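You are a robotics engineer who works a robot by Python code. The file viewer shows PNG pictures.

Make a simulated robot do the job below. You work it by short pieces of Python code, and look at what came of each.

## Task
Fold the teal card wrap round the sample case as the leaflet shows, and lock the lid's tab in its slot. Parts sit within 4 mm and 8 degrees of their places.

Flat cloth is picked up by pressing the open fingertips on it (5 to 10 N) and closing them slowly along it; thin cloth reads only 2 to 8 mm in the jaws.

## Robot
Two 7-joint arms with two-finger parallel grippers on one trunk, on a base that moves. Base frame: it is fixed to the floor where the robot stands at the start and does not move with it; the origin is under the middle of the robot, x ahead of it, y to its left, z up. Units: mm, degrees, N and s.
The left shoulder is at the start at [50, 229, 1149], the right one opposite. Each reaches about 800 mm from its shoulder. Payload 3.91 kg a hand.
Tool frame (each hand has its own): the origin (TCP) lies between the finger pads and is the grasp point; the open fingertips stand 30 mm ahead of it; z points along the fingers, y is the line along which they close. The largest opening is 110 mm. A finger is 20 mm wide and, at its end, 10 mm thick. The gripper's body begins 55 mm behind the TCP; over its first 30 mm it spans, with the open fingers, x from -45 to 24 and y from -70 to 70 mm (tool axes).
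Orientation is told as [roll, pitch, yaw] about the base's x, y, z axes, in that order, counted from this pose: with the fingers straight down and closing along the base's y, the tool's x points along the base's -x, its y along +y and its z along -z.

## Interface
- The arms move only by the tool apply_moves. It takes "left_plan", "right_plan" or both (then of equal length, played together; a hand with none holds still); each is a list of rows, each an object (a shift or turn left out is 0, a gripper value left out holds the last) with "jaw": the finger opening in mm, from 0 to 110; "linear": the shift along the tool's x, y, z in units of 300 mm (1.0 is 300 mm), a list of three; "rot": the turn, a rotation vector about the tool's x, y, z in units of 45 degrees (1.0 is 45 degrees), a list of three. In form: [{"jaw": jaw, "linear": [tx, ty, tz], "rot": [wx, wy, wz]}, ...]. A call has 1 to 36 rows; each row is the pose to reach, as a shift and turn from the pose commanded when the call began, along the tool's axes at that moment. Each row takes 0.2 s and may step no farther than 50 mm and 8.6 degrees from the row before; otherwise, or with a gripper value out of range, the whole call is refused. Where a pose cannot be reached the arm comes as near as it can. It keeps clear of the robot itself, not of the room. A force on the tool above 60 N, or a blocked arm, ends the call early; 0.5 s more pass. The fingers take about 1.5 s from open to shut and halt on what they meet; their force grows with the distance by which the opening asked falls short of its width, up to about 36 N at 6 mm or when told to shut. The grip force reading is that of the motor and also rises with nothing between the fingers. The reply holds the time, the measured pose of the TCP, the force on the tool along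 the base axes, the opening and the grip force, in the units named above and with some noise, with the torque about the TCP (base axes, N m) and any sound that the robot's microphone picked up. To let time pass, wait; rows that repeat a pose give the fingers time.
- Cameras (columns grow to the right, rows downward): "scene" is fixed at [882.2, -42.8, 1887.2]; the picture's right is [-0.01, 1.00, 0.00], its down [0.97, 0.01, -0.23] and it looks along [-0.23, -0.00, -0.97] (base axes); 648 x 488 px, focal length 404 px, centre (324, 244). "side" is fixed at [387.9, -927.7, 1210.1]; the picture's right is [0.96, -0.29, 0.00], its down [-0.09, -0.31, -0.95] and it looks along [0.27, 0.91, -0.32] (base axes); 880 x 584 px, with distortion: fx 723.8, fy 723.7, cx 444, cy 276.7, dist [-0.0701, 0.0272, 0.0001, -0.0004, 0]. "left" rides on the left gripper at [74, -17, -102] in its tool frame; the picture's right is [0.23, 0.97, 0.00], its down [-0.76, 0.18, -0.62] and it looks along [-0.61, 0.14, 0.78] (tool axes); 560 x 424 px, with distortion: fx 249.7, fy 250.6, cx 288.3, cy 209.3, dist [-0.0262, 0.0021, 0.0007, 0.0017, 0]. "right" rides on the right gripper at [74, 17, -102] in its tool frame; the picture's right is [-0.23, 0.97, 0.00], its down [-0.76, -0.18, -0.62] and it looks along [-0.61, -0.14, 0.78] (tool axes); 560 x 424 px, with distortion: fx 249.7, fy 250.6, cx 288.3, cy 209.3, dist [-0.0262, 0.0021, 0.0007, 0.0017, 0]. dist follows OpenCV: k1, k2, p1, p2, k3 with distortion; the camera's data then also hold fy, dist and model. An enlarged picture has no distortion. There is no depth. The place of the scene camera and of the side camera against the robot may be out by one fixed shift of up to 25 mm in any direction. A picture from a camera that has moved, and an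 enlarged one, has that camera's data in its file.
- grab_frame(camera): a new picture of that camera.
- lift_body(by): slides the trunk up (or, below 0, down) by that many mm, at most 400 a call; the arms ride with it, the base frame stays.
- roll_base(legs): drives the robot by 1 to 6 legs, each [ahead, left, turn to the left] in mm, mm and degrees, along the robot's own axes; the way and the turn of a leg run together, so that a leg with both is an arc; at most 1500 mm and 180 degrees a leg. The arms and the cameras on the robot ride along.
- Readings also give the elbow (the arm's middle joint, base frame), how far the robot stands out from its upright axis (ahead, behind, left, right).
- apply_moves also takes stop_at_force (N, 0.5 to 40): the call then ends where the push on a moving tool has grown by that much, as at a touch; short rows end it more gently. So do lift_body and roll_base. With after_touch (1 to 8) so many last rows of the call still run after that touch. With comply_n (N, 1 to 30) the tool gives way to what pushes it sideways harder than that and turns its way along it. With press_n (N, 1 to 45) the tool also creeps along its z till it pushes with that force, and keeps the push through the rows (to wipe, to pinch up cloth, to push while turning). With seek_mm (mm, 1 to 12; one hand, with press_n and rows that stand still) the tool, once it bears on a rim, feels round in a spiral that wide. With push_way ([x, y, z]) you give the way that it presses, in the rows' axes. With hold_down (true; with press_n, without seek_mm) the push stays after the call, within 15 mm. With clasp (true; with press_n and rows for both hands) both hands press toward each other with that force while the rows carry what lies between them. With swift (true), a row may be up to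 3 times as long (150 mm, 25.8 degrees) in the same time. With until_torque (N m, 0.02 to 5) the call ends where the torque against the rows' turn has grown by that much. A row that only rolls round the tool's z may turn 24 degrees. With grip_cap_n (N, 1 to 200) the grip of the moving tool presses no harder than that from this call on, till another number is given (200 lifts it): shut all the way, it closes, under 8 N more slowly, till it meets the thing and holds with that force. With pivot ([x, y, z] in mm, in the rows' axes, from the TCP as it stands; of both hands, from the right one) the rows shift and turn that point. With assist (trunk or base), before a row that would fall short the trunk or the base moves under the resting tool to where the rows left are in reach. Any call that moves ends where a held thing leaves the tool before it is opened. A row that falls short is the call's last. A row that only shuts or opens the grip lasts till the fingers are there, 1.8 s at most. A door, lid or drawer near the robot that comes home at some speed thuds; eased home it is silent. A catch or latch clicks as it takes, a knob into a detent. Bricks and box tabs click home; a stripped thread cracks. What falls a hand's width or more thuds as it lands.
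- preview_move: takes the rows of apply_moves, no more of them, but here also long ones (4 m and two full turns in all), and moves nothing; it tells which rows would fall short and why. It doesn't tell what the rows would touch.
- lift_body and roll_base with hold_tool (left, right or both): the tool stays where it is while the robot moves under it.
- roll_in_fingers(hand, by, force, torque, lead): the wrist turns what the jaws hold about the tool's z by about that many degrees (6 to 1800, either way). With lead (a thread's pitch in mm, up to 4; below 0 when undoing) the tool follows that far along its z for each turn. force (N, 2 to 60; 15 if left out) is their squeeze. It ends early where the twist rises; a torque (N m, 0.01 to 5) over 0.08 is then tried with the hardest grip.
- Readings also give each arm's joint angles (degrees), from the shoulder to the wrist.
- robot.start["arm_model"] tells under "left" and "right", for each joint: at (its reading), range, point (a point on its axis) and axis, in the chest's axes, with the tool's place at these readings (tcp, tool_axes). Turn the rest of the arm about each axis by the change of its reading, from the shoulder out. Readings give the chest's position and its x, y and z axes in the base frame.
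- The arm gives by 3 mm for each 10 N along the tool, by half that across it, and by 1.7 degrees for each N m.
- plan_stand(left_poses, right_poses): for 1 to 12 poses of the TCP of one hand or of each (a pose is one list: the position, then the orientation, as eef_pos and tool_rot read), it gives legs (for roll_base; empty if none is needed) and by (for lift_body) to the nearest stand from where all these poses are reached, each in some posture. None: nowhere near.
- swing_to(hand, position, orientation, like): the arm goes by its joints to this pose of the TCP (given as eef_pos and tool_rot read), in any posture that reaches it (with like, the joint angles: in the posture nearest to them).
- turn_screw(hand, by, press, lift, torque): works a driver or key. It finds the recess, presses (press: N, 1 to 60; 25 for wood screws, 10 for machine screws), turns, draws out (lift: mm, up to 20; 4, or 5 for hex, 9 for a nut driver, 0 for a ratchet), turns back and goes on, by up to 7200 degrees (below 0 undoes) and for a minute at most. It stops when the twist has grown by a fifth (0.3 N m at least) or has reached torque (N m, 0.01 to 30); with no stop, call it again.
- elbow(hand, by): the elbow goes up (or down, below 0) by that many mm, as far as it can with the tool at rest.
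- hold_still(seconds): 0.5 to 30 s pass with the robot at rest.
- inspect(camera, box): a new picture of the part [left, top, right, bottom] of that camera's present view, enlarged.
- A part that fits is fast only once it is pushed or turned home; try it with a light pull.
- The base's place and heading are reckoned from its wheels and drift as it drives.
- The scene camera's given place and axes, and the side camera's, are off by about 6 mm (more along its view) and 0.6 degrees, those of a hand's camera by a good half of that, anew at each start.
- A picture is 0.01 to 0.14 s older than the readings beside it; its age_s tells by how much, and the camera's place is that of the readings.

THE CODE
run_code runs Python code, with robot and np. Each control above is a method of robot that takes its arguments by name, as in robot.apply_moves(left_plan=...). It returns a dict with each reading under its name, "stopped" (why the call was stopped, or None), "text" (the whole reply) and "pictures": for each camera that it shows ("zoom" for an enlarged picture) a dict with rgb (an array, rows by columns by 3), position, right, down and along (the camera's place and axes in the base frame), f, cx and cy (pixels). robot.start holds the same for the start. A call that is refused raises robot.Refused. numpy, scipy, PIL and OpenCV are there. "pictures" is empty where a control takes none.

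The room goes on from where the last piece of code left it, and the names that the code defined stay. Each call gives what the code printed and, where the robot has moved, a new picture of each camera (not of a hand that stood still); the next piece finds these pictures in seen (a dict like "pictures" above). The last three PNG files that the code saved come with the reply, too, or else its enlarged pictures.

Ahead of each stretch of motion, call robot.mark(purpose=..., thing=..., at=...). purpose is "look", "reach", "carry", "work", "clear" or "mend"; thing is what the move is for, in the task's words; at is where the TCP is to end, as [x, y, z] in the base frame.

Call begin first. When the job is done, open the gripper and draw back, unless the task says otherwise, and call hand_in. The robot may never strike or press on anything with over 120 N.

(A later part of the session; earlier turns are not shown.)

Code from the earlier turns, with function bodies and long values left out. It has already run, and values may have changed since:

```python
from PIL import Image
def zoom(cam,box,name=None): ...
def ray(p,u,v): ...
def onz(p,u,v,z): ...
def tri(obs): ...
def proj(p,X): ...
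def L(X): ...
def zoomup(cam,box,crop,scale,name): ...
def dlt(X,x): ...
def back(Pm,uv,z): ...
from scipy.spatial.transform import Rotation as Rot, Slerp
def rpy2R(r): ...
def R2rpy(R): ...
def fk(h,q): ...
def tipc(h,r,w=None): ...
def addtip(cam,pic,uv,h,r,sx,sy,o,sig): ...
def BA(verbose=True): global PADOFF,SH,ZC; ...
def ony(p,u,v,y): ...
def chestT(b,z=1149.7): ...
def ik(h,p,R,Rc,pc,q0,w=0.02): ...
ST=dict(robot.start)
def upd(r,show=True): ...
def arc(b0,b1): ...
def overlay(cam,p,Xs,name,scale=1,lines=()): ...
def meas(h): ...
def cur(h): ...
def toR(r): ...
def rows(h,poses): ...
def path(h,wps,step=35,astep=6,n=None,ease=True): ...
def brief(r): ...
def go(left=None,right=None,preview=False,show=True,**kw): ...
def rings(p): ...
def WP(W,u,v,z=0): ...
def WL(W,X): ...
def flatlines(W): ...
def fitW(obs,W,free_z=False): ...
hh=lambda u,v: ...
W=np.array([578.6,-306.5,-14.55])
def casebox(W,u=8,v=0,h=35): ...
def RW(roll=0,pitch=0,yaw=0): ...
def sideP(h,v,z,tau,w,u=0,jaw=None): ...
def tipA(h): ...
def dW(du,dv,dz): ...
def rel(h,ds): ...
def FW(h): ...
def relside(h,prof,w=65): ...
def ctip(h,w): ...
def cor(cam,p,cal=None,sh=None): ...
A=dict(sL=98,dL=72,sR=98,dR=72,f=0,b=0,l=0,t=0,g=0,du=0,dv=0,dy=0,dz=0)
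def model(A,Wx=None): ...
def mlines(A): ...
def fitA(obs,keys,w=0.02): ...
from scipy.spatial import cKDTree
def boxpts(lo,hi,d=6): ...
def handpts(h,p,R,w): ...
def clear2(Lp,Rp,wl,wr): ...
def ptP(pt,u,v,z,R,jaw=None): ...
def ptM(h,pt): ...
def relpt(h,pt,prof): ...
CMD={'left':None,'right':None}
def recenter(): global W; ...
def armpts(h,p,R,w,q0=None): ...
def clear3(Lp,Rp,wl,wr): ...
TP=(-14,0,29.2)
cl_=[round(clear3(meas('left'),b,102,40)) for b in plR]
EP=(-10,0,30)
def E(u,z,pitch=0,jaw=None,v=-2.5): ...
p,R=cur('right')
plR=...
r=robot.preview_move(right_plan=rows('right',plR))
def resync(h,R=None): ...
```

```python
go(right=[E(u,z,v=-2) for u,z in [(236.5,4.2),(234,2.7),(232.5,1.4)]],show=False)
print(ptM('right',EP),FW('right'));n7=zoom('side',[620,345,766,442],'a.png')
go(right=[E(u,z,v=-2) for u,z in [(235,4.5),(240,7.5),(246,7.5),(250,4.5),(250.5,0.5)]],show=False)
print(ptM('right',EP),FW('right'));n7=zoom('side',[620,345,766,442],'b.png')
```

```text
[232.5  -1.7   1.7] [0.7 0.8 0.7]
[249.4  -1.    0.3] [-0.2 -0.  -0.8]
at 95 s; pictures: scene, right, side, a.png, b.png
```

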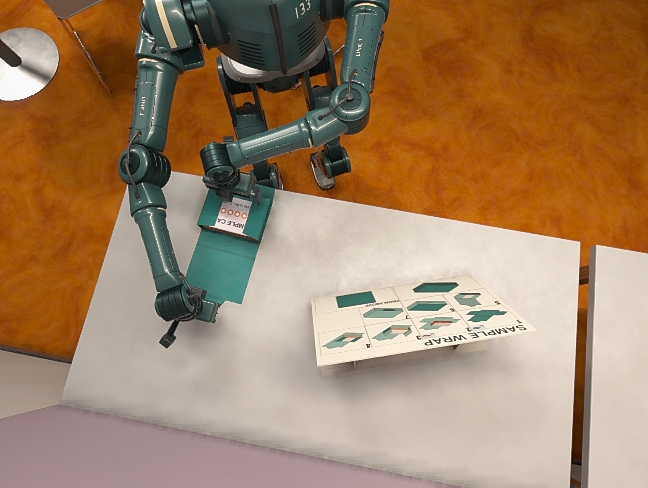

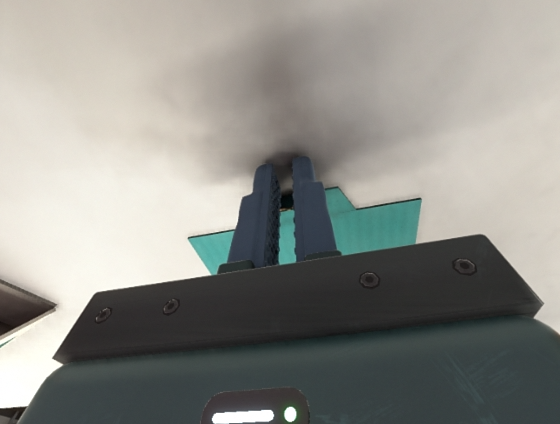

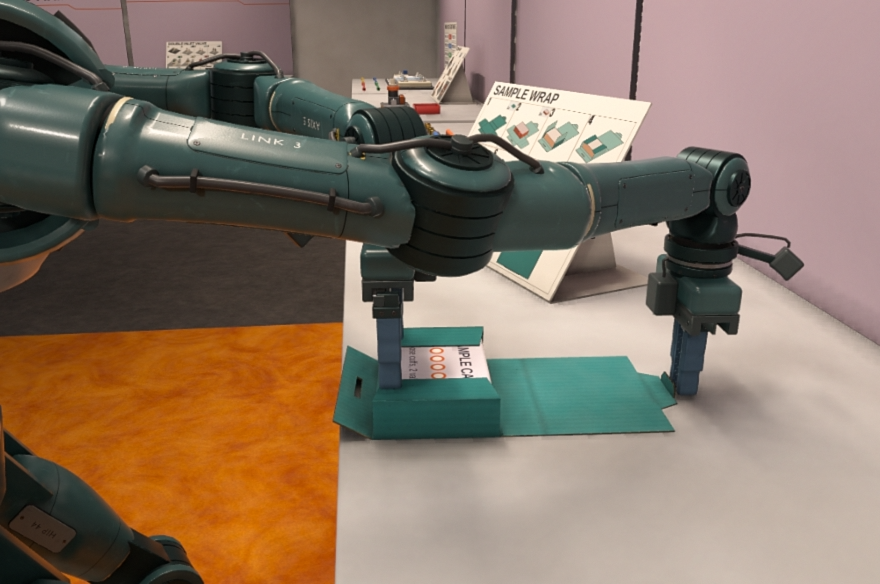

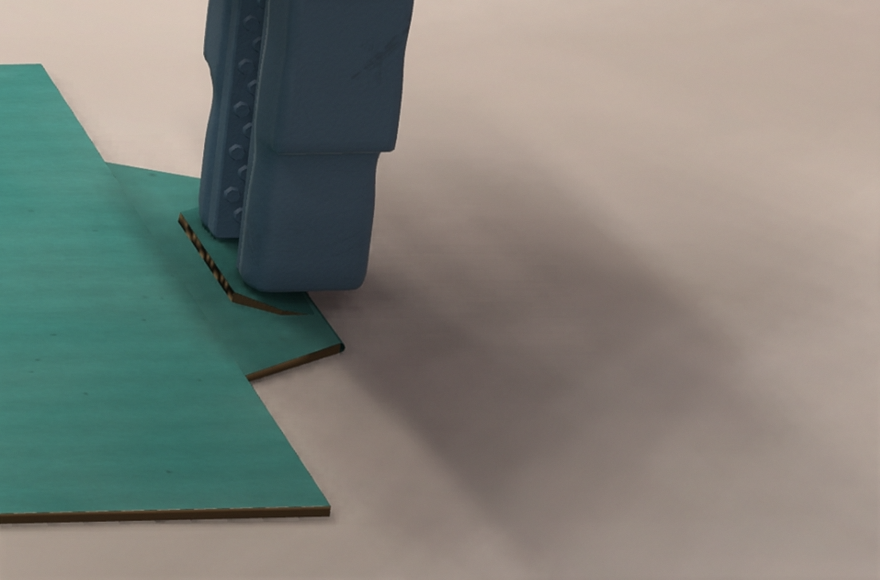

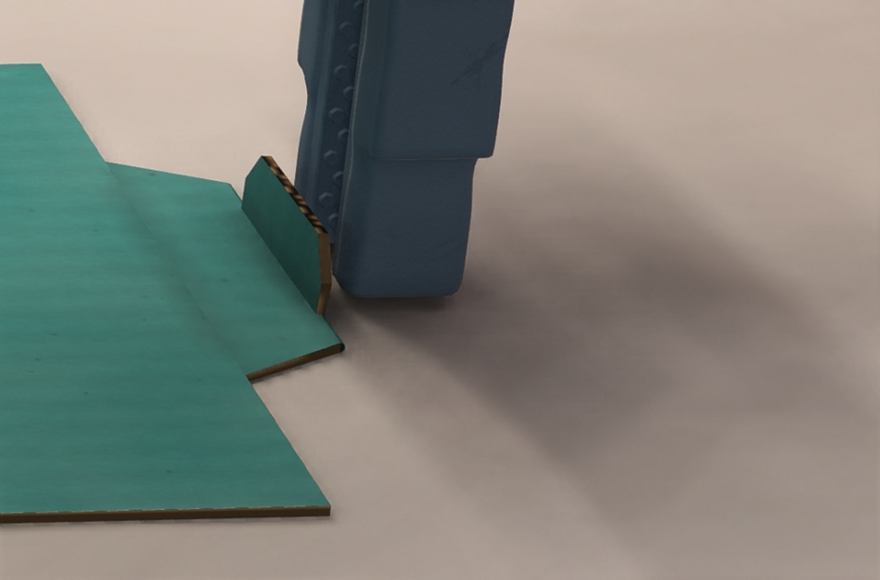

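```python
A['g']=83
go(right=[E(u,z,v=-2) for u,z in [(247.5,-2.2),(244.2,-2.4),(243.5,-2.2),(243.1,2.4),(241.3,7.9),(238,12.3),(234.2,15)]],show=False)
print(ptM('right',EP),FW('right'));n7=zoom('side',[600,335,746,432],'b.png')
```

```text
[235.9  -2.8  15.6] [ 5.  -0.3  0.9]
at 97 s; pictures: scene, right, side, b.png
```

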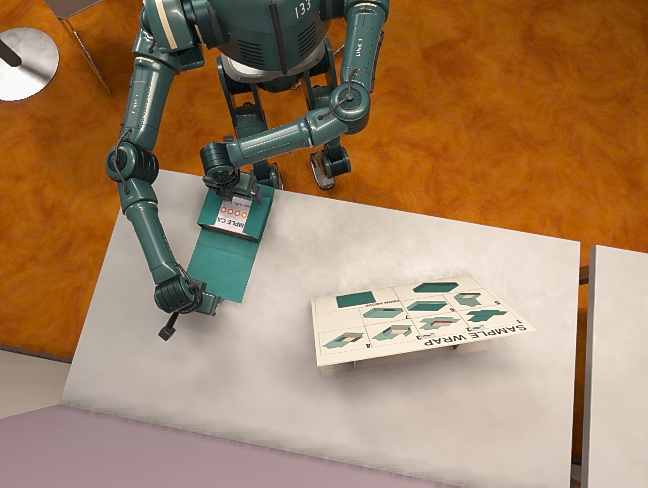

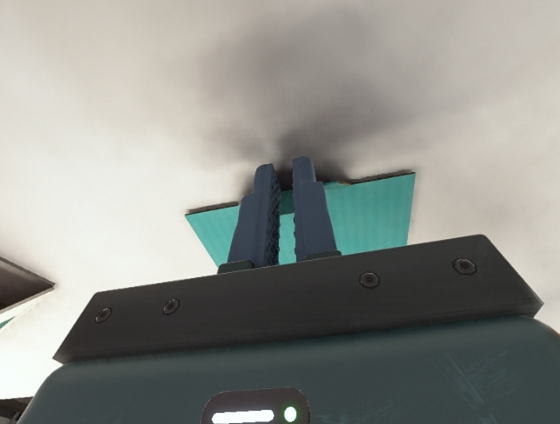

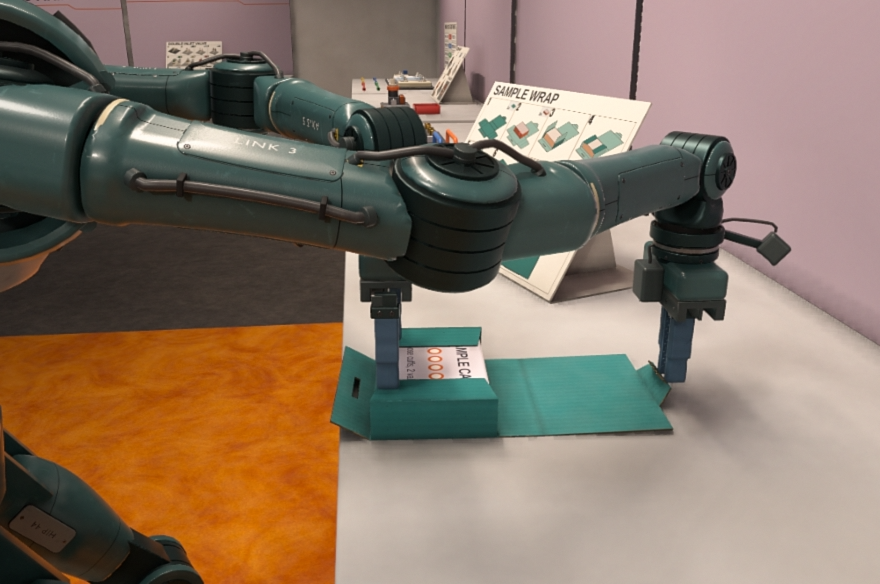

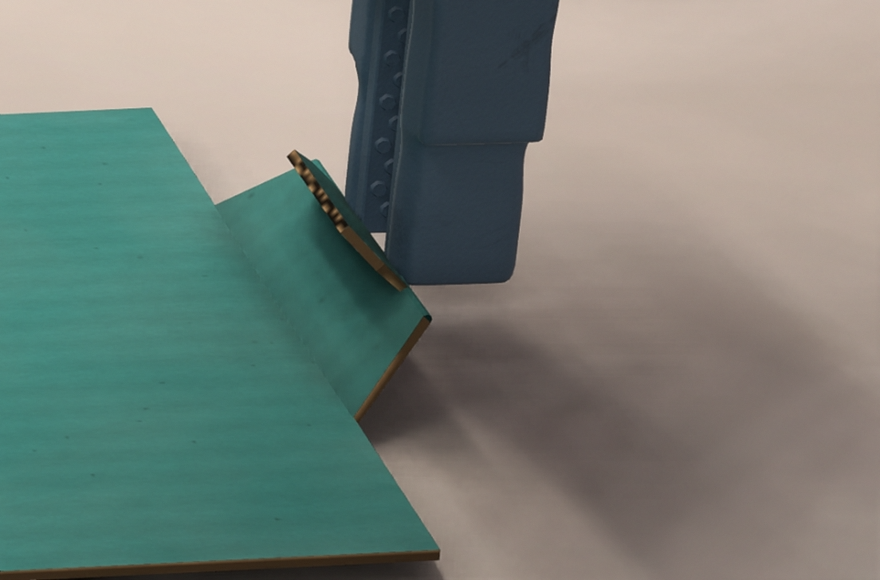

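```python
n5=robot.grab_frame(camera='left')['pictures']['left'];overlay('left',n5,[],'a.png',2,mlines(A))
n6=zoom('right',[170,110,430,306]);overlay('right',n6,[],'b.png',2,mlines({**A,'t':48,'du':-2,'dy':-0.3}))
c7=cor('side',n7);A['t']=48
fitA([(c7,'lidR',(439,555)),(c7,'lidL',(152,111)),(c7,'tabhR',(356,417)),(c7,'tabhL',(216,208)),(c7,'tabR',(428,318)),(c7,'tipL',(291,155)),(c7,'tipR',(343,230))],['du','dv','dy','b','t','g'],w=0.5)
overlay('side',n7,list(tipc('right',ST).values()),'c.png',1,mlines(A));print(tipA('left'),FW('left'))
```

```text
{'du': -2.1, 'dv': -0.3, 'dy': -0.9, 'b': 0.9, 't': 44.3, 'g': 94.4} res [ 0.6 -2.2  0.5  1.4 -2.1  4.3 -0.3  1.3 -0.4 -3.2 -0.2 -1.3  2.   0.1]
[-43.6  52.5  39.2] [-6.2  0.4 11.5]
at 97 s; pictures: a.png, b.png, c.png
```

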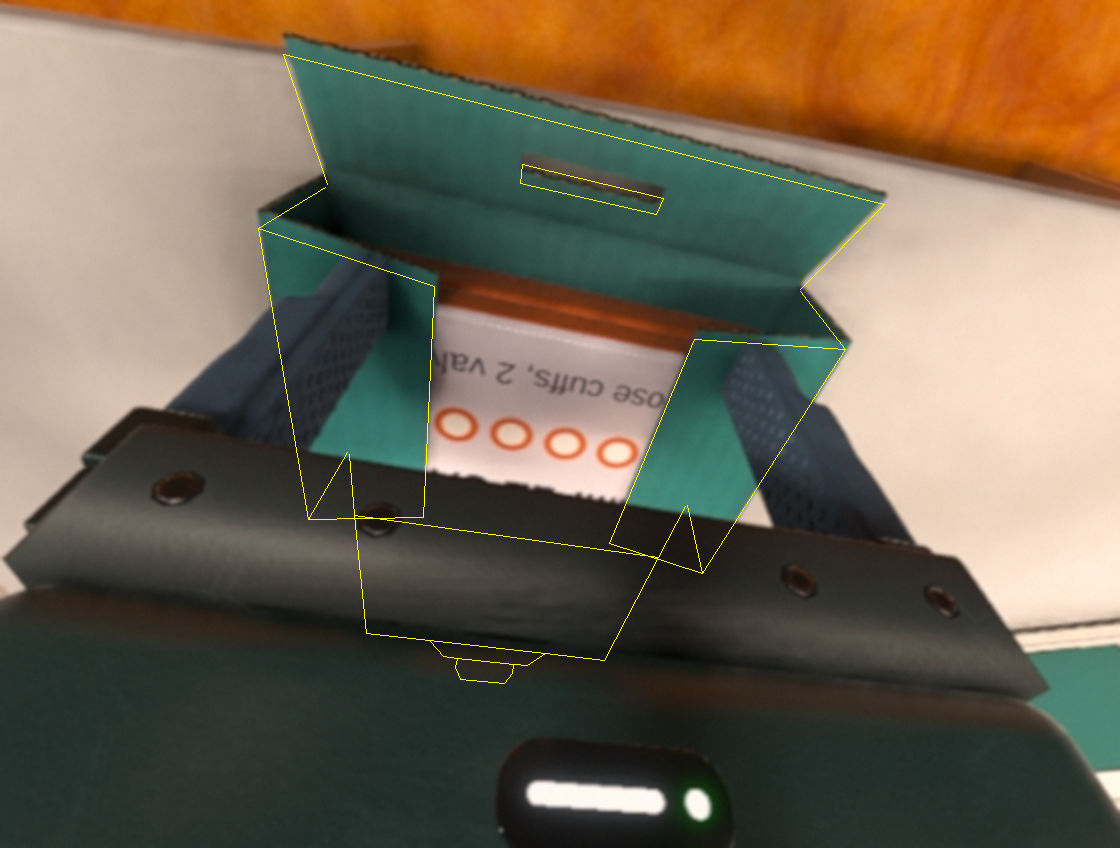

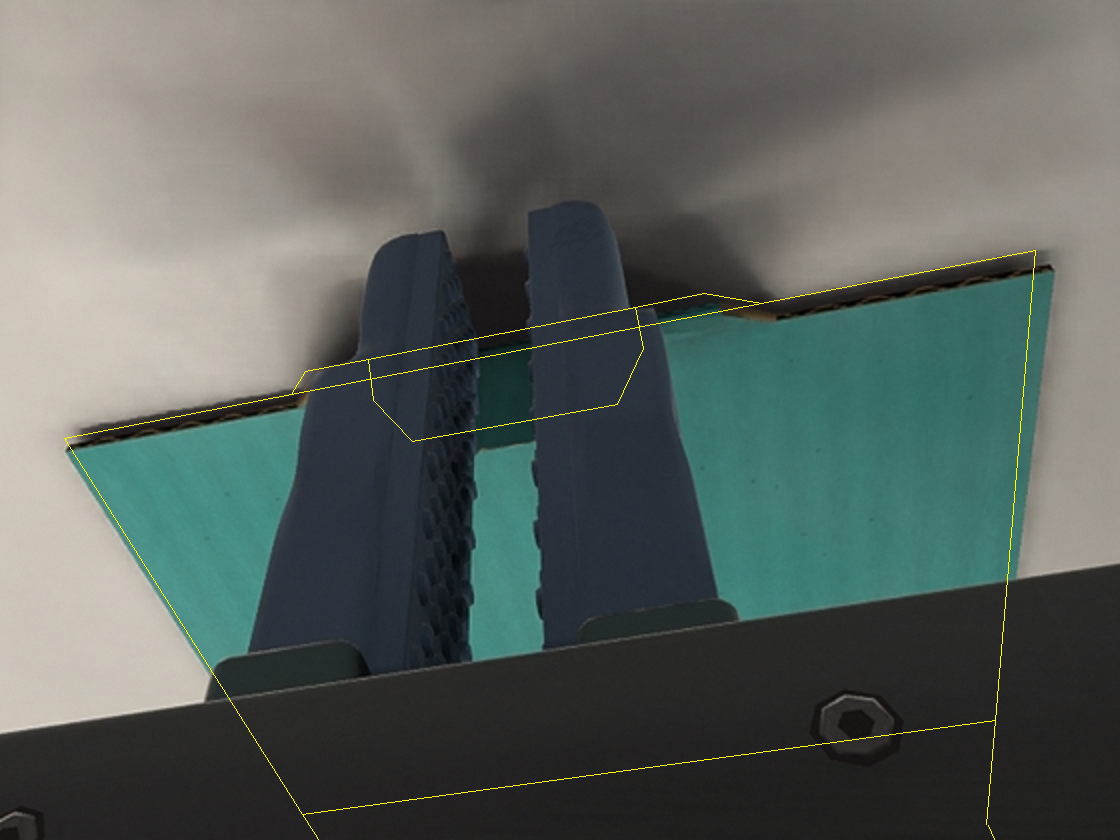

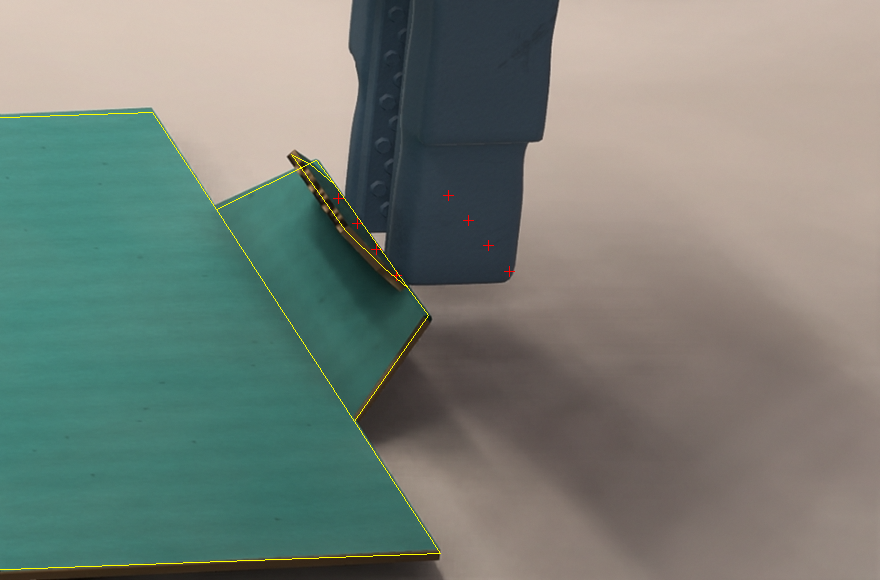

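```python
robot.mark(purpose='reach',thing="lid of the wrap",at=E(244,-2)[0].tolist())
go(right=[E(u,z,v=-3) for u,z in [(238,12),(242,7),(244.5,2),(244,-1.8)]],show=False)
print(ptM('right',EP),FW('right'),tipA('left'),FW('left'));n7=zoom('side',[600,335,746,432],'b.png')
```

```text
[244.1  -2.5  -1.3] [-0.1 -0.4  0.9] [-43.3  52.5  39.2] [-4.1  0.7 11.2]
at 98 s; pictures: scene, right, side, b.png
```

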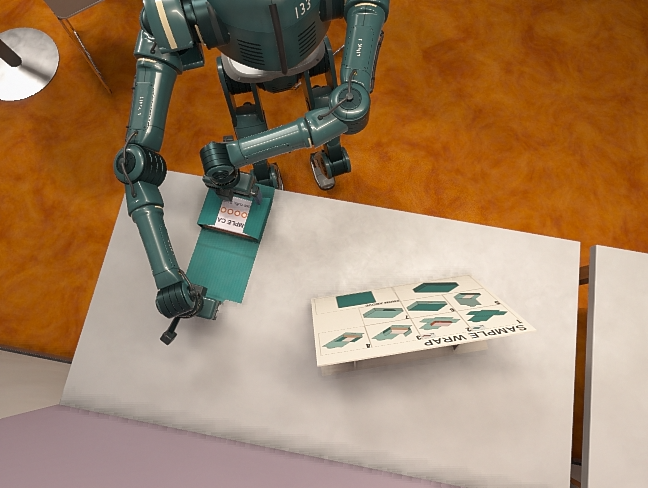

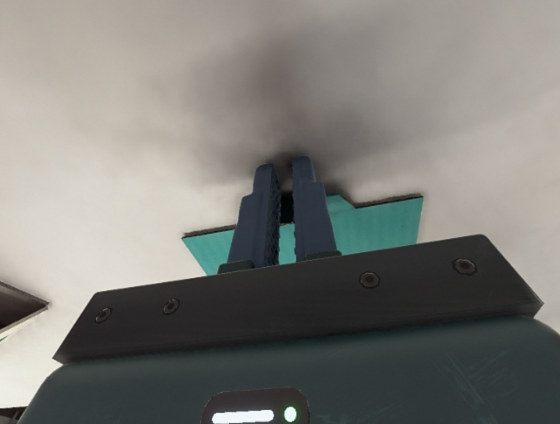

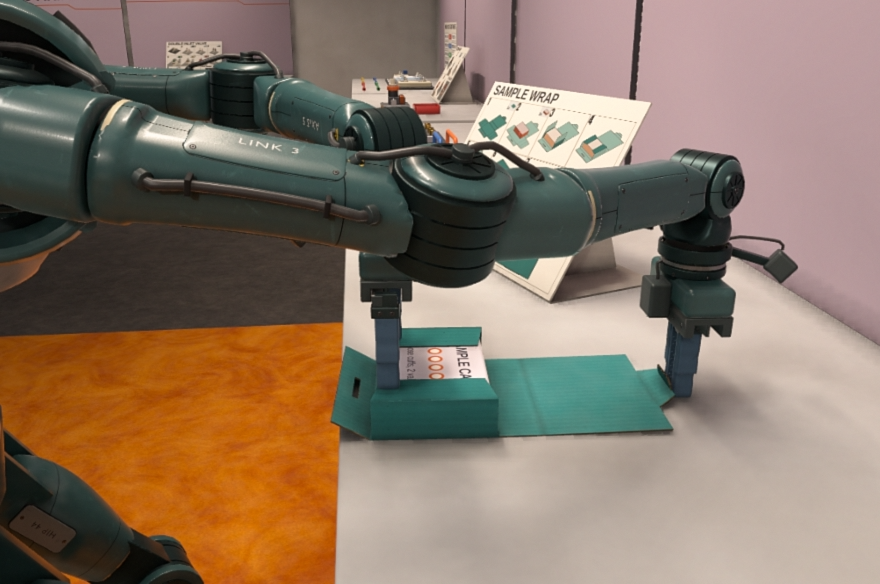

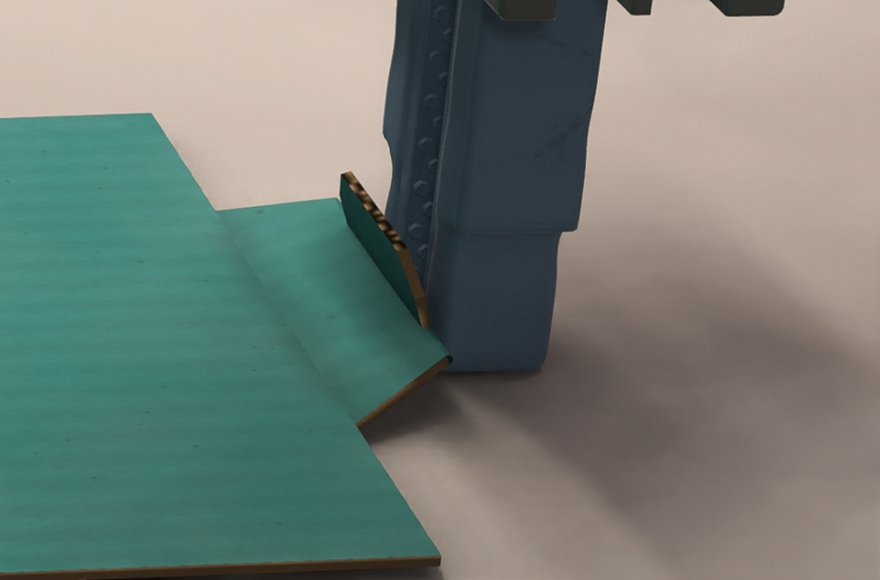

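```python
c7=cor('side',n7);A.update(t=20,g=84)
fitA([(c7,'lidR',(440,561)),(c7,'lidL',(151,117)),(c7,'tabhR',(358,427)),(c7,'tabhL',(216,214)),(c7,'tabR',(448,358)),(c7,'tipL',(345,174)),(c7,'tipR',(402,250))],['du','dv','b','t','g'],w=0.3)
def tabpt(b,l,t,h=20.5,off=0.8,du=None):
    a=np.radians([b,b+l,b+l+t]);p=np.array([59+(A['du'] if du is None else du),-0.8])+np.array([np.cos(a),np.sin(a)])@[43.3,121.4,h]
    return p+off*np.array([np.sin(a[2]),-np.cos(a[2])])
ov=tabpt(A['b'],0,A['t'])[1]+1.3;print('overlap',ov,tabpt(A['b'],0,A['t']))
cfg=[(0.3,0,27),(0.5,2,35),(1,6,36),(3,11,35),(7,16,34),(13,19,33),(20,20,32),(27,20,31),(34,20,30),(41,20,30),(47,20,30)]
pts_=[(241.3,-1.5)]
for c in cfg:
    d=sum(c);q=tabpt(*c,du=-2.5)-[0,ov] if d<=90 else tabpt(*c,h=20.5-ov,du=-2.5);pts_.append(tuple(q))
pts_[1]=(pts_[1][0]-0.8,pts_[1][1]-1);print(np.array(pts_))
plR=[E(u,z,v=-3) for u,z in pts_]
r=robot.preview_move(right_plan=rows('right',plR));print(r['text'])
if 'every row' in r['text']:
    robot.mark(purpose='work',thing="back wall and lid of the wrap",at=E(50,62)[0].tolist())
    go(right=plR);print(ptM('right',EP),FW('right'));n7=zoom('side',[470,200,720,450],'b.png')
```

```text
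{'du': -2.9, 'dv': -2.5, 'b': 0.9, 't': 21.0, 'g': 88.3} res [ 0.3 -0.8  1.2  0.3 -3.8  0.9 -0.4  0.7  2.5 -1.2  0.5 -0.6 -0.2  0.7]
overlap 9.923478887802599 [240.1   8.6]
[[241.3  -1.5]
 [239.   -2.2]
 [237.8   6.8]
 [235.8  18.2]
 [231.6  35.9]
 [223.1  58.7]
 [211.   81.6]
 [197.3 101.4]
 [182.9 117.6]
 [166.7 132. ]
 [148.7 144.4]
 [133.  153.2]]
every row is in reach
t 100.7 stopped: None
  left [512.6, -288.1, 920.4] [0.1, 0.0, -14.4] F [-4.5, 1.4, 11.1] M [0.17, 0.11, -0.1] w 101.9 0.0 q [86.7, -19.9, -94.0, 67.8, -91.6, 86.2, -122.1]
  right [693.8, -335.0, 1034.4] [0.0, 0.0, 166.2] F [0.8, 0.3, -0.1] M [0.02, -0.03, -0.02] w 9.9 0.0 q [88.7, 46.4, -74.0, 82.2, -93.0, 104.8, 64.6]
  > right joints allow a turn about the tool's z of: [110.0, -230.0]
[132.   -1.7 152.8] [ 0.7  0.5 -0.1]
at 101 s; pictures: scene, right, side, b.png
```

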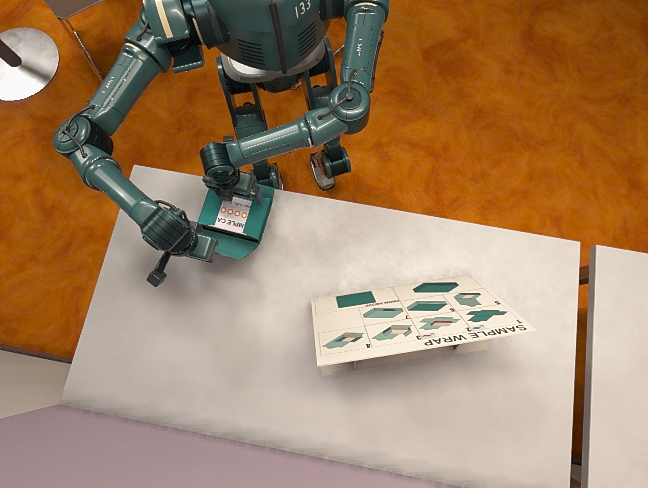

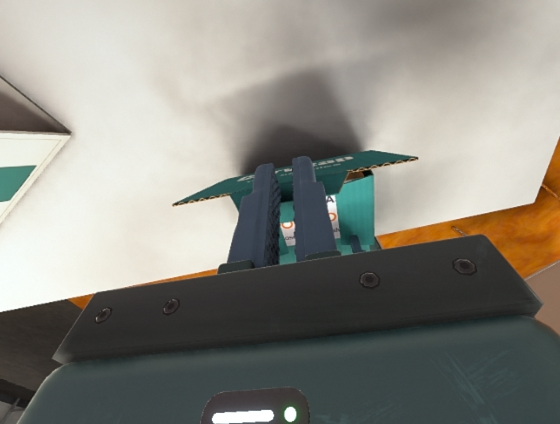

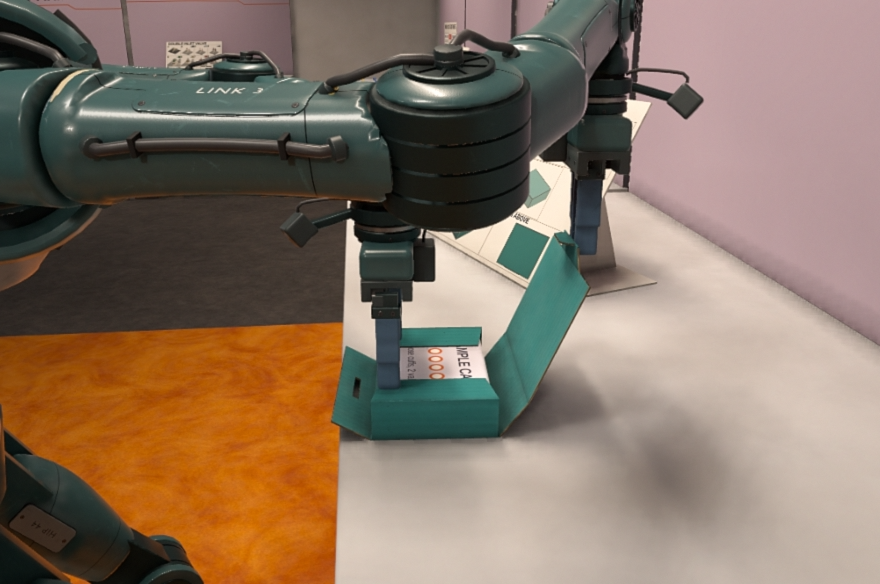

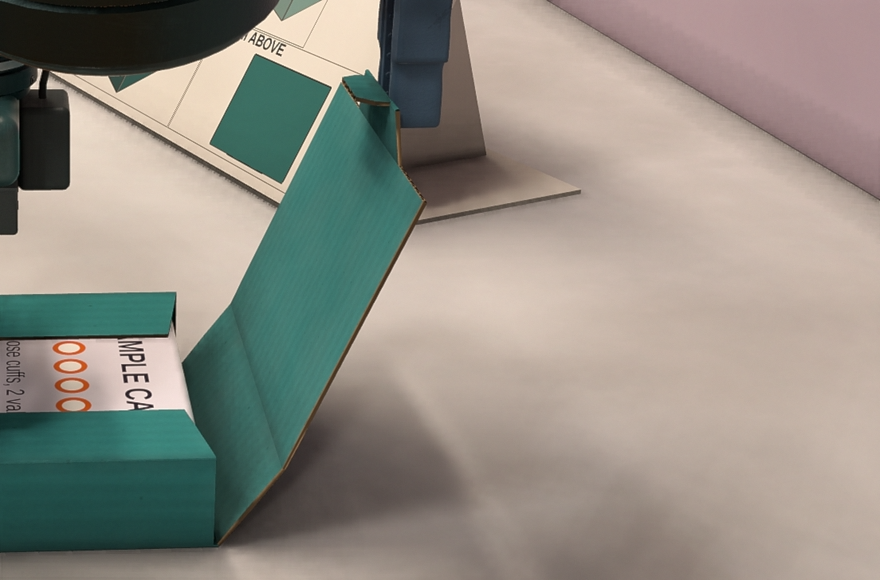

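```python
n5=robot.grab_frame(camera='left')['pictures']['left'];c5=cor('left',n5)
fitA([(c5,'frontR',hh(284,34)),(c5,'frontL',hh(886,193)),(c5,'topFL',hh(851,340)),(c5,'topFR',hh(258,210)),(c5,'fhL',hh(802,279)),(c5,'fhR',hh(326,170))],['du','dv','dy'])
overlay('left',n5,[],'a.png',2,mlines(A))
recenter();print(W)
c7=cor('side',n7);A.update(b=52,l=14,t=27,g=85)
fitA([(c7,'lidR',(424,203)),(c7,'lidL',(343,80)),(c7,'lidhR',(284,469)),(c7,'lidhL',(233,303)),(c7,'bhR',(220,544)),(c7,'tabhR',(401,166)),(c7,'tabR',(397,112))],['du','dv','b','l','t'],w=0.1)
SO=(A['du'],A['dv']);A.update(du=0,dv=0)
HP=(10,0,30);print(ptM('left',HP))
CMD['left']=None
plL=relpt('left',HP,[(0.15*i,0,-4*i) for i in range(1,11)])
def LW(pitch,yaw,roll=0): return Rot.from_euler('z',W[2]+yaw,degrees=True).as_matrix()@Rot.from_euler('x',roll,degrees=True).as_matrix()@rpy2R([0,pitch,0])
P1=(-10,40,30);P2=(-10,-40,30)
tests=[ptP(P1,-95,70,12,LW(-40,-20)),ptP(P1,-60,70,30,LW(-35,-22)),ptP(P1,-60,70,30,LW(-35,-11,-8)),ptP(P1,-60,70,30,LW(-35,0))]
print(robot.preview_move(left_plan=rows('left',plL+tests))['text'])
for t_ in [plL[-1]]+tests: print(armpts('left',t_[0],t_[1],70)[1:],clear3(t_,E(40,44,0),70,10),clear3(t_,E(44,55,15),70,10))
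```

```text
{'du': -2.6, 'dv': -0.5, 'dy': -0.2} res [-1.  -0.1  2.6  0.5 -0.3  0.3 -1.5  0.6  1.   1.  -0.2  0.1]
[ 553.5 -299.5  -13.9]
{'du': -0.0, 'dv': -2.3, 'b': 52.4, 'l': 13.9, 't': 25.2} res [ 2.7 -1.3 -2.2  2.8  2.7 -1.2 -2.   0.4 -1.7  1.3 -0.2 -0.2 -0.1 -2.4]
[-52.5   1.3  38.8]
every row is in reach
(array([  84. ,  -10.7, -101.7,  103.2, -138.8,   80.6,  -88. ]), np.float64(0.014337344650279948)) 72.96929494259716 81.58350463071166
(array([  74.6,    7.7, -105. ,  122.3, -151. ,   71.7, -103.3]), np.float64(0.018486852969844408)) 148.30193150011343 156.32125492801933
(array([  79.9,    5.7, -100.5,  114.7, -136. ,   67.8, -112.7]), np.float64(0.014832666876835435)) 105.32847315268567 120.94920479596658
(array([  76.7,    5.6,  -97. ,  113.7, -137.1,   69.9, -102.4]), np.float64(0.015544791646978837)) 98.41052410363376 119.15385870138053
(array([  81.9,   -4.9, -102.2,  108.3, -136.7,   80.7,  -89. ]), np.float64(0.014724739138695831)) 89.75747182104861 106.99182211739364
at 101 s; pictures: scene, side, a.png
```

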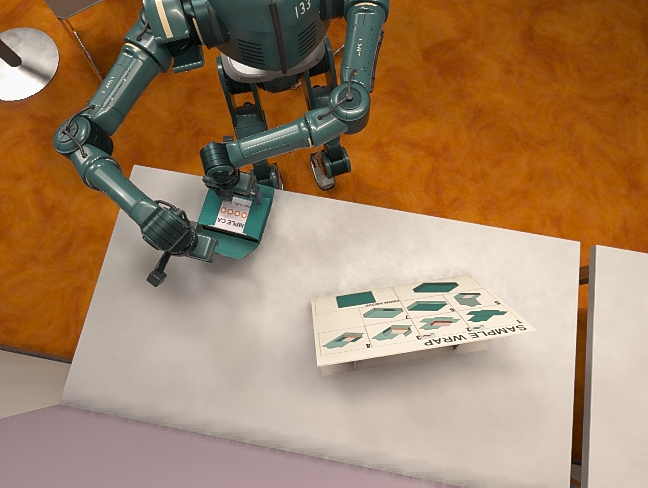

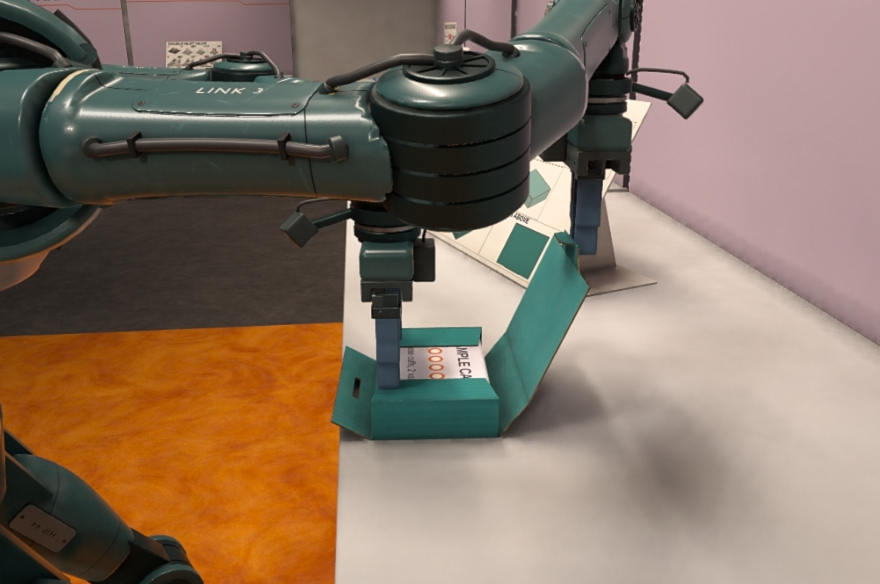

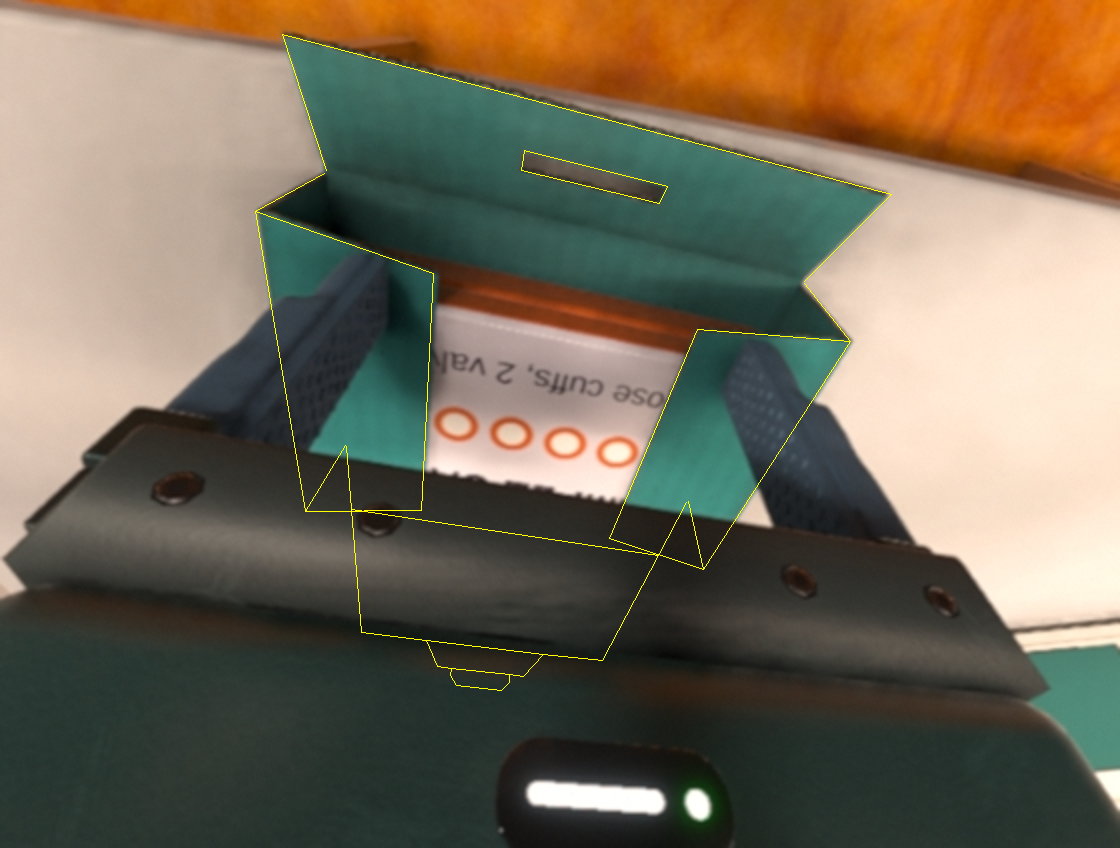

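```python
plL=relpt('left',HP,[(0.25*i,0,-3.75*i) for i in range(1,9)])
robot.mark(purpose='work',thing="dust flaps of the wrap",at=plL[-1][0].tolist())
go(left=plL,press_n=9,push_way=[0,0,1],hold_down=True,show=False);print(ST['stopped'],ptM('left',HP),ST['left_tool_rot'],FW('left'),ST['left_moment'])
zoom('side',[310,330,486,447],'a.png')
def lidpt(b,l,r):
    a=np.radians([b,b+l]);return np.array([59,-0.8])+np.array([np.cos(a),np.sin(a)])@[43.3,r]+0.8*np.array([np.sin(a[1]),-np.cos(a[1])])
print(ptM('right',EP),lidpt(52.4,14,121.4))
```

```text
None [-49.8   2.4  38.4] [0.0, -30.1, -14.0] [-3.4 -1.4  9.9] [0.05, 0.0, 0.21]
[134.9  -0.7 152.6] [134.8 144.4]
at 103 s; pictures: scene, left, side, a.png
```

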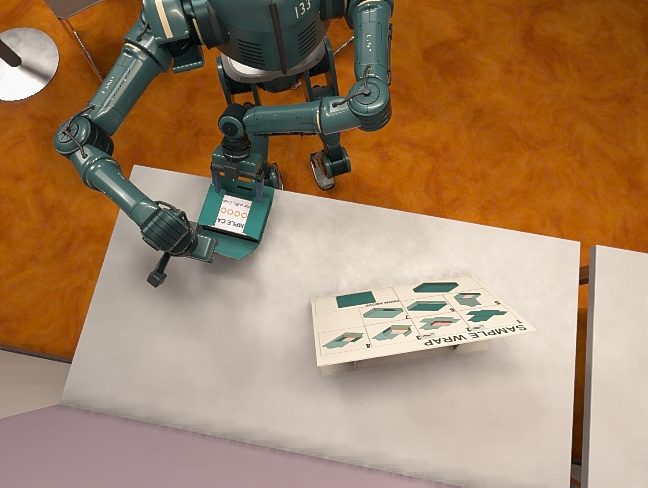

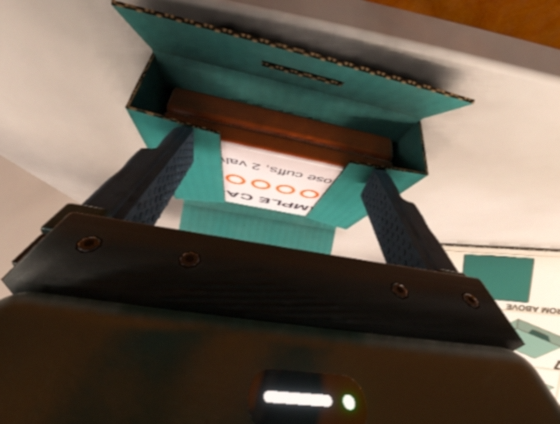

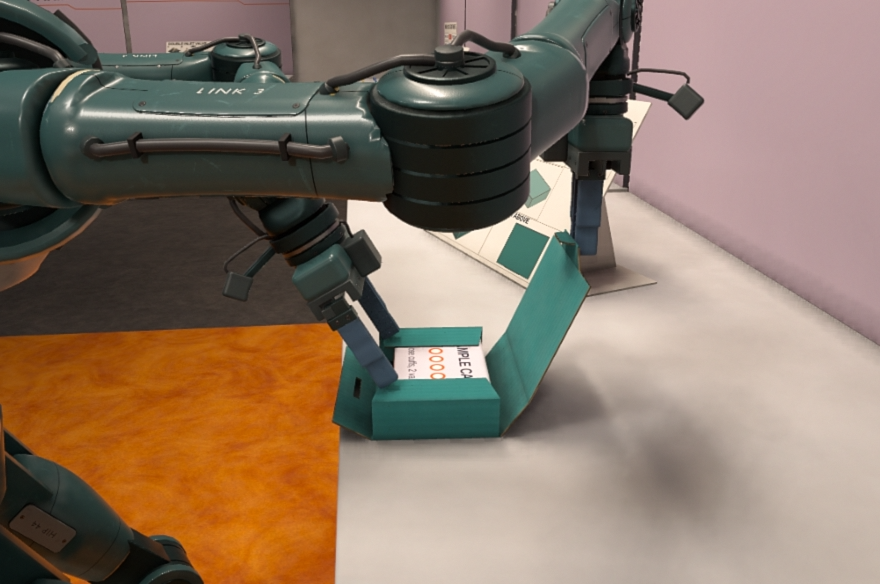

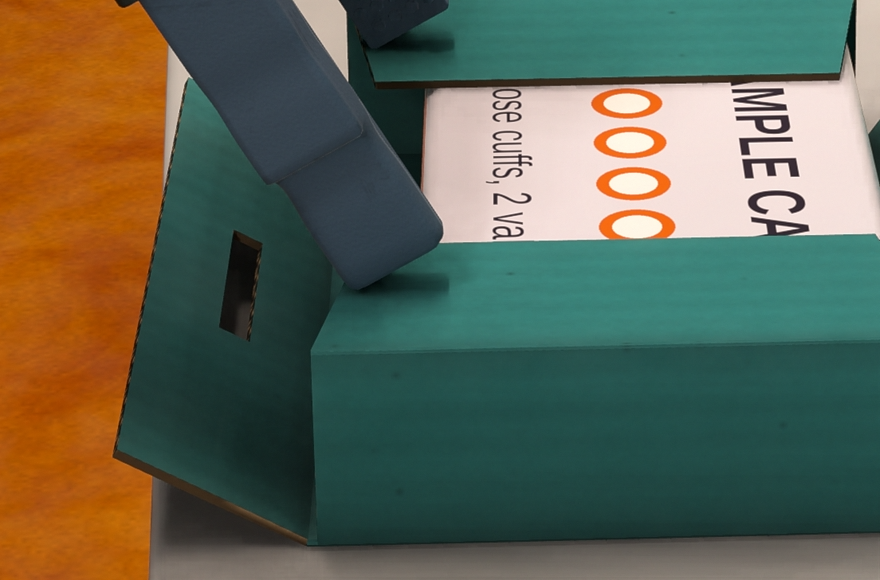

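```python
du0=1.0
plR=[E(135,147,0,v=-1),E(134.5,141,3,v=-1),E(131,134,7,v=-1)]+[E(*(lidpt(b,l,r_)+[du0,0]),p_,v=-0.5) for b,l,r_,p_ in [(56,15,105,10),(60,17,97,13),(65,18,88,15),(70,20,77,15),(75,22,65,15),(79,23,54,15),(83,25,43,15),(86,27,33,15),(88,30,26,15),(89,36,22,14)]]
cl_=[round(clear3(meas('left'),b,102,10)) for b in plR];print(cl_)
r=robot.preview_move(right_plan=rows('right',plR));print(r['text'])
if 'every row' in r['text'] and min(cl_)>18:
    robot.mark(purpose='work',thing="back wall of the wrap",at=plR[-1][0].tolist())
    go(right=plR);print(ptM('right',EP),FW('right'));n7=zoom('side',[310,210,640,450],'b.png')
```

```text
[175, 177, 177, 168, 153, 140, 127, 117, 107, 98, 93, 90, 86]
every row is in reach
t 105.7 stopped: None
  left [500.5, -283.1, 921.2] [0.0, -30.4, -14.0] F [-1.8, 0.9, 8.7] M [0.06, -0.04, 0.03] w 101.9 0.2 q [91.4, -12.2, -102.4, 97.5, -121.3, 73.9, -92.2]
  right [618.3, -315.5, 940.4] [0.1, -14.2, 165.9] F [0.0, 0.2, 2.5] M [0.0, 0.03, 0.02] w 9.9 0.1 q [79.5, 50.1, -79.5, 92.3, -83.1, 97.2, 72.2]
  > right joints allow a turn about the tool's z of: [100.0, -240.0]
[49.7 -0.  62.2] [-0.   0.2  2.5]
at 106 s; pictures: scene, right, side, b.png
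```

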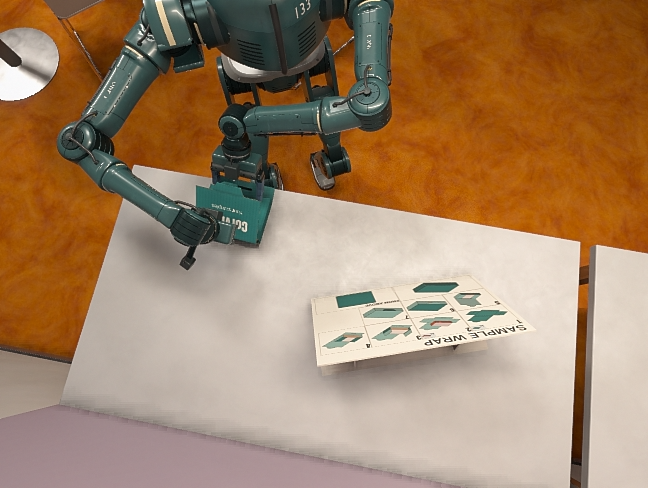

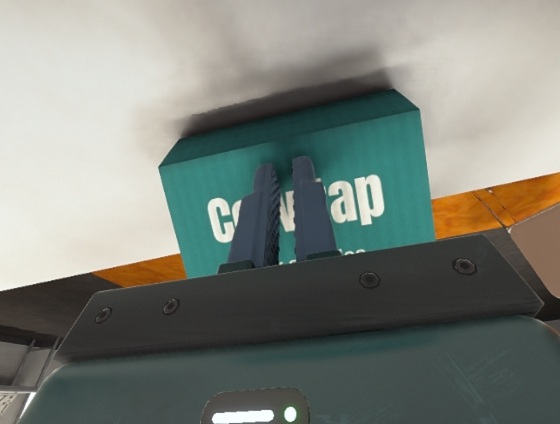

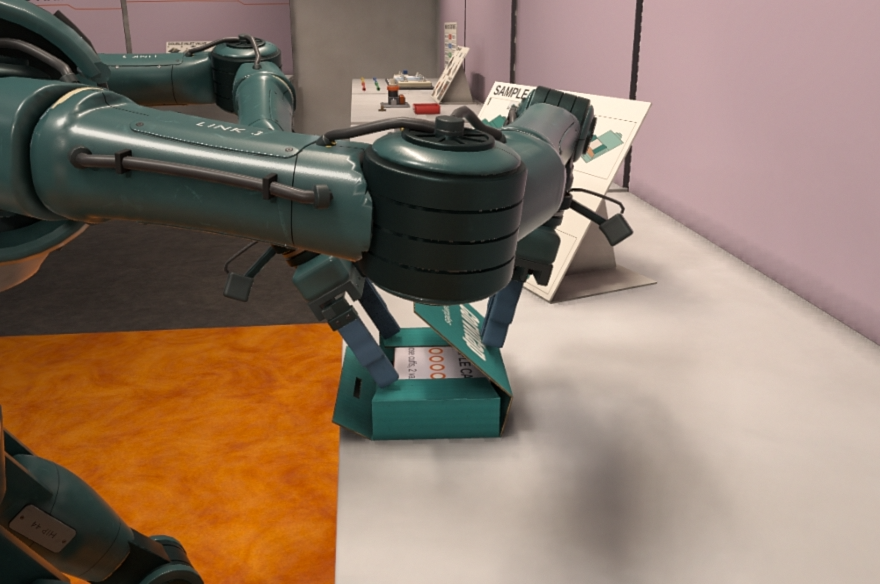

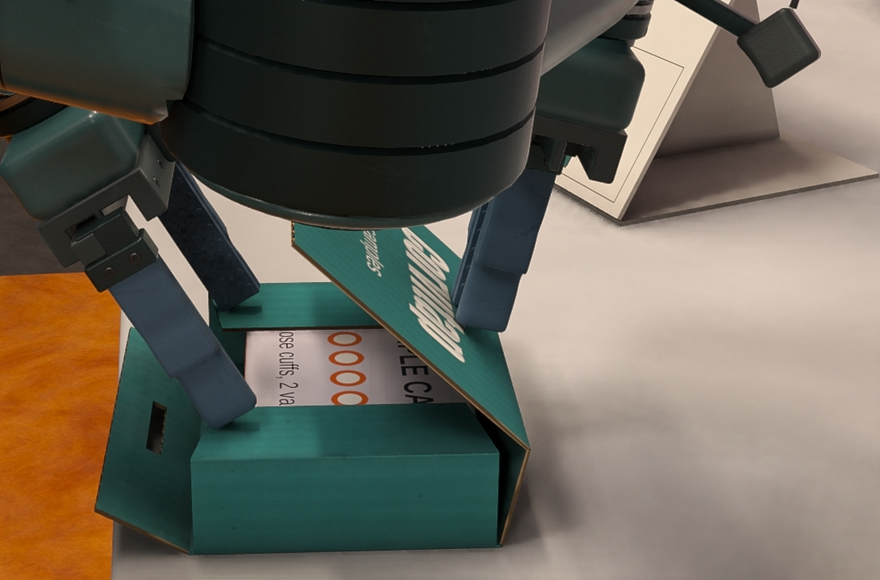

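```python
c7=cor('side',n7);cr=cor('right',seen['right']);A.update(b=75,l=60)
fitA([(c7,'lidR',(294,247)),(c7,'lidhR',(528,450)),(c7,'bhR',(502,544)),(c7,'topFR',(192,459)),(c7,'topBR',(498,452)),(c7,'frontR',(95,512))],['du','dv','b','l'],w=0.1)
fitA([(cr,'lidhL',(159,167)),(cr,'lidhR',(420,110)),(cr,'bhL',(178,139)),(cr,'bhR',(393,88))],['du','dv','dy','b'],w=0.1)
e=ptM('right',EP);h_=WL(W,model(A)['lidhL']);print(e,h_,np.hypot(e[0]-h_[0],e[2]-h_[2]))
```

```text
{'du': 0.3, 'dv': -1.2, 'b': 75.9, 'l': 60.7} res [-1.1 -1.1  2.2 -3.8 -2.4  0.1 -0.7  4.   1.7  2.4  0.3 -2.2]
{'du': 1.8, 'dv': 0.5, 'dy': -0.5, 'b': 77.8} res [-1.9  1.2  0.4  0.   0.5 -0.   1.2  0.3]
[49.7 -0.  62.2] [70.7 81.5 41.8] 29.271476051802445
at 106 s; pictures: none, as the robot has not moved
```

```python
resync('right')
robot.mark(purpose='work',thing="lid of the wrap",at=E(35,58,6)[0].tolist())
go(right=[E(46.5,61.6,12,v=0),E(42.5,60.6,10,v=0),E(38.3,59.2,8,v=0),E(34.8,57.3,6,v=0)],show=False)
print(ptM('right',EP),FW('right'),FW('left'));n7=zoom('side',[310,230,610,450],'b.png');n5=robot.grab_frame(camera='left')['pictures']['left'];Image.fromarray(n5['rgb']).save('a.png')
```

```text
[34.  -0.5 59. ] [2.1 0.2 2.4] [-2.6  0.2  9.5]
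at 107 s; pictures: scene, right, side, b.png, a.png
```

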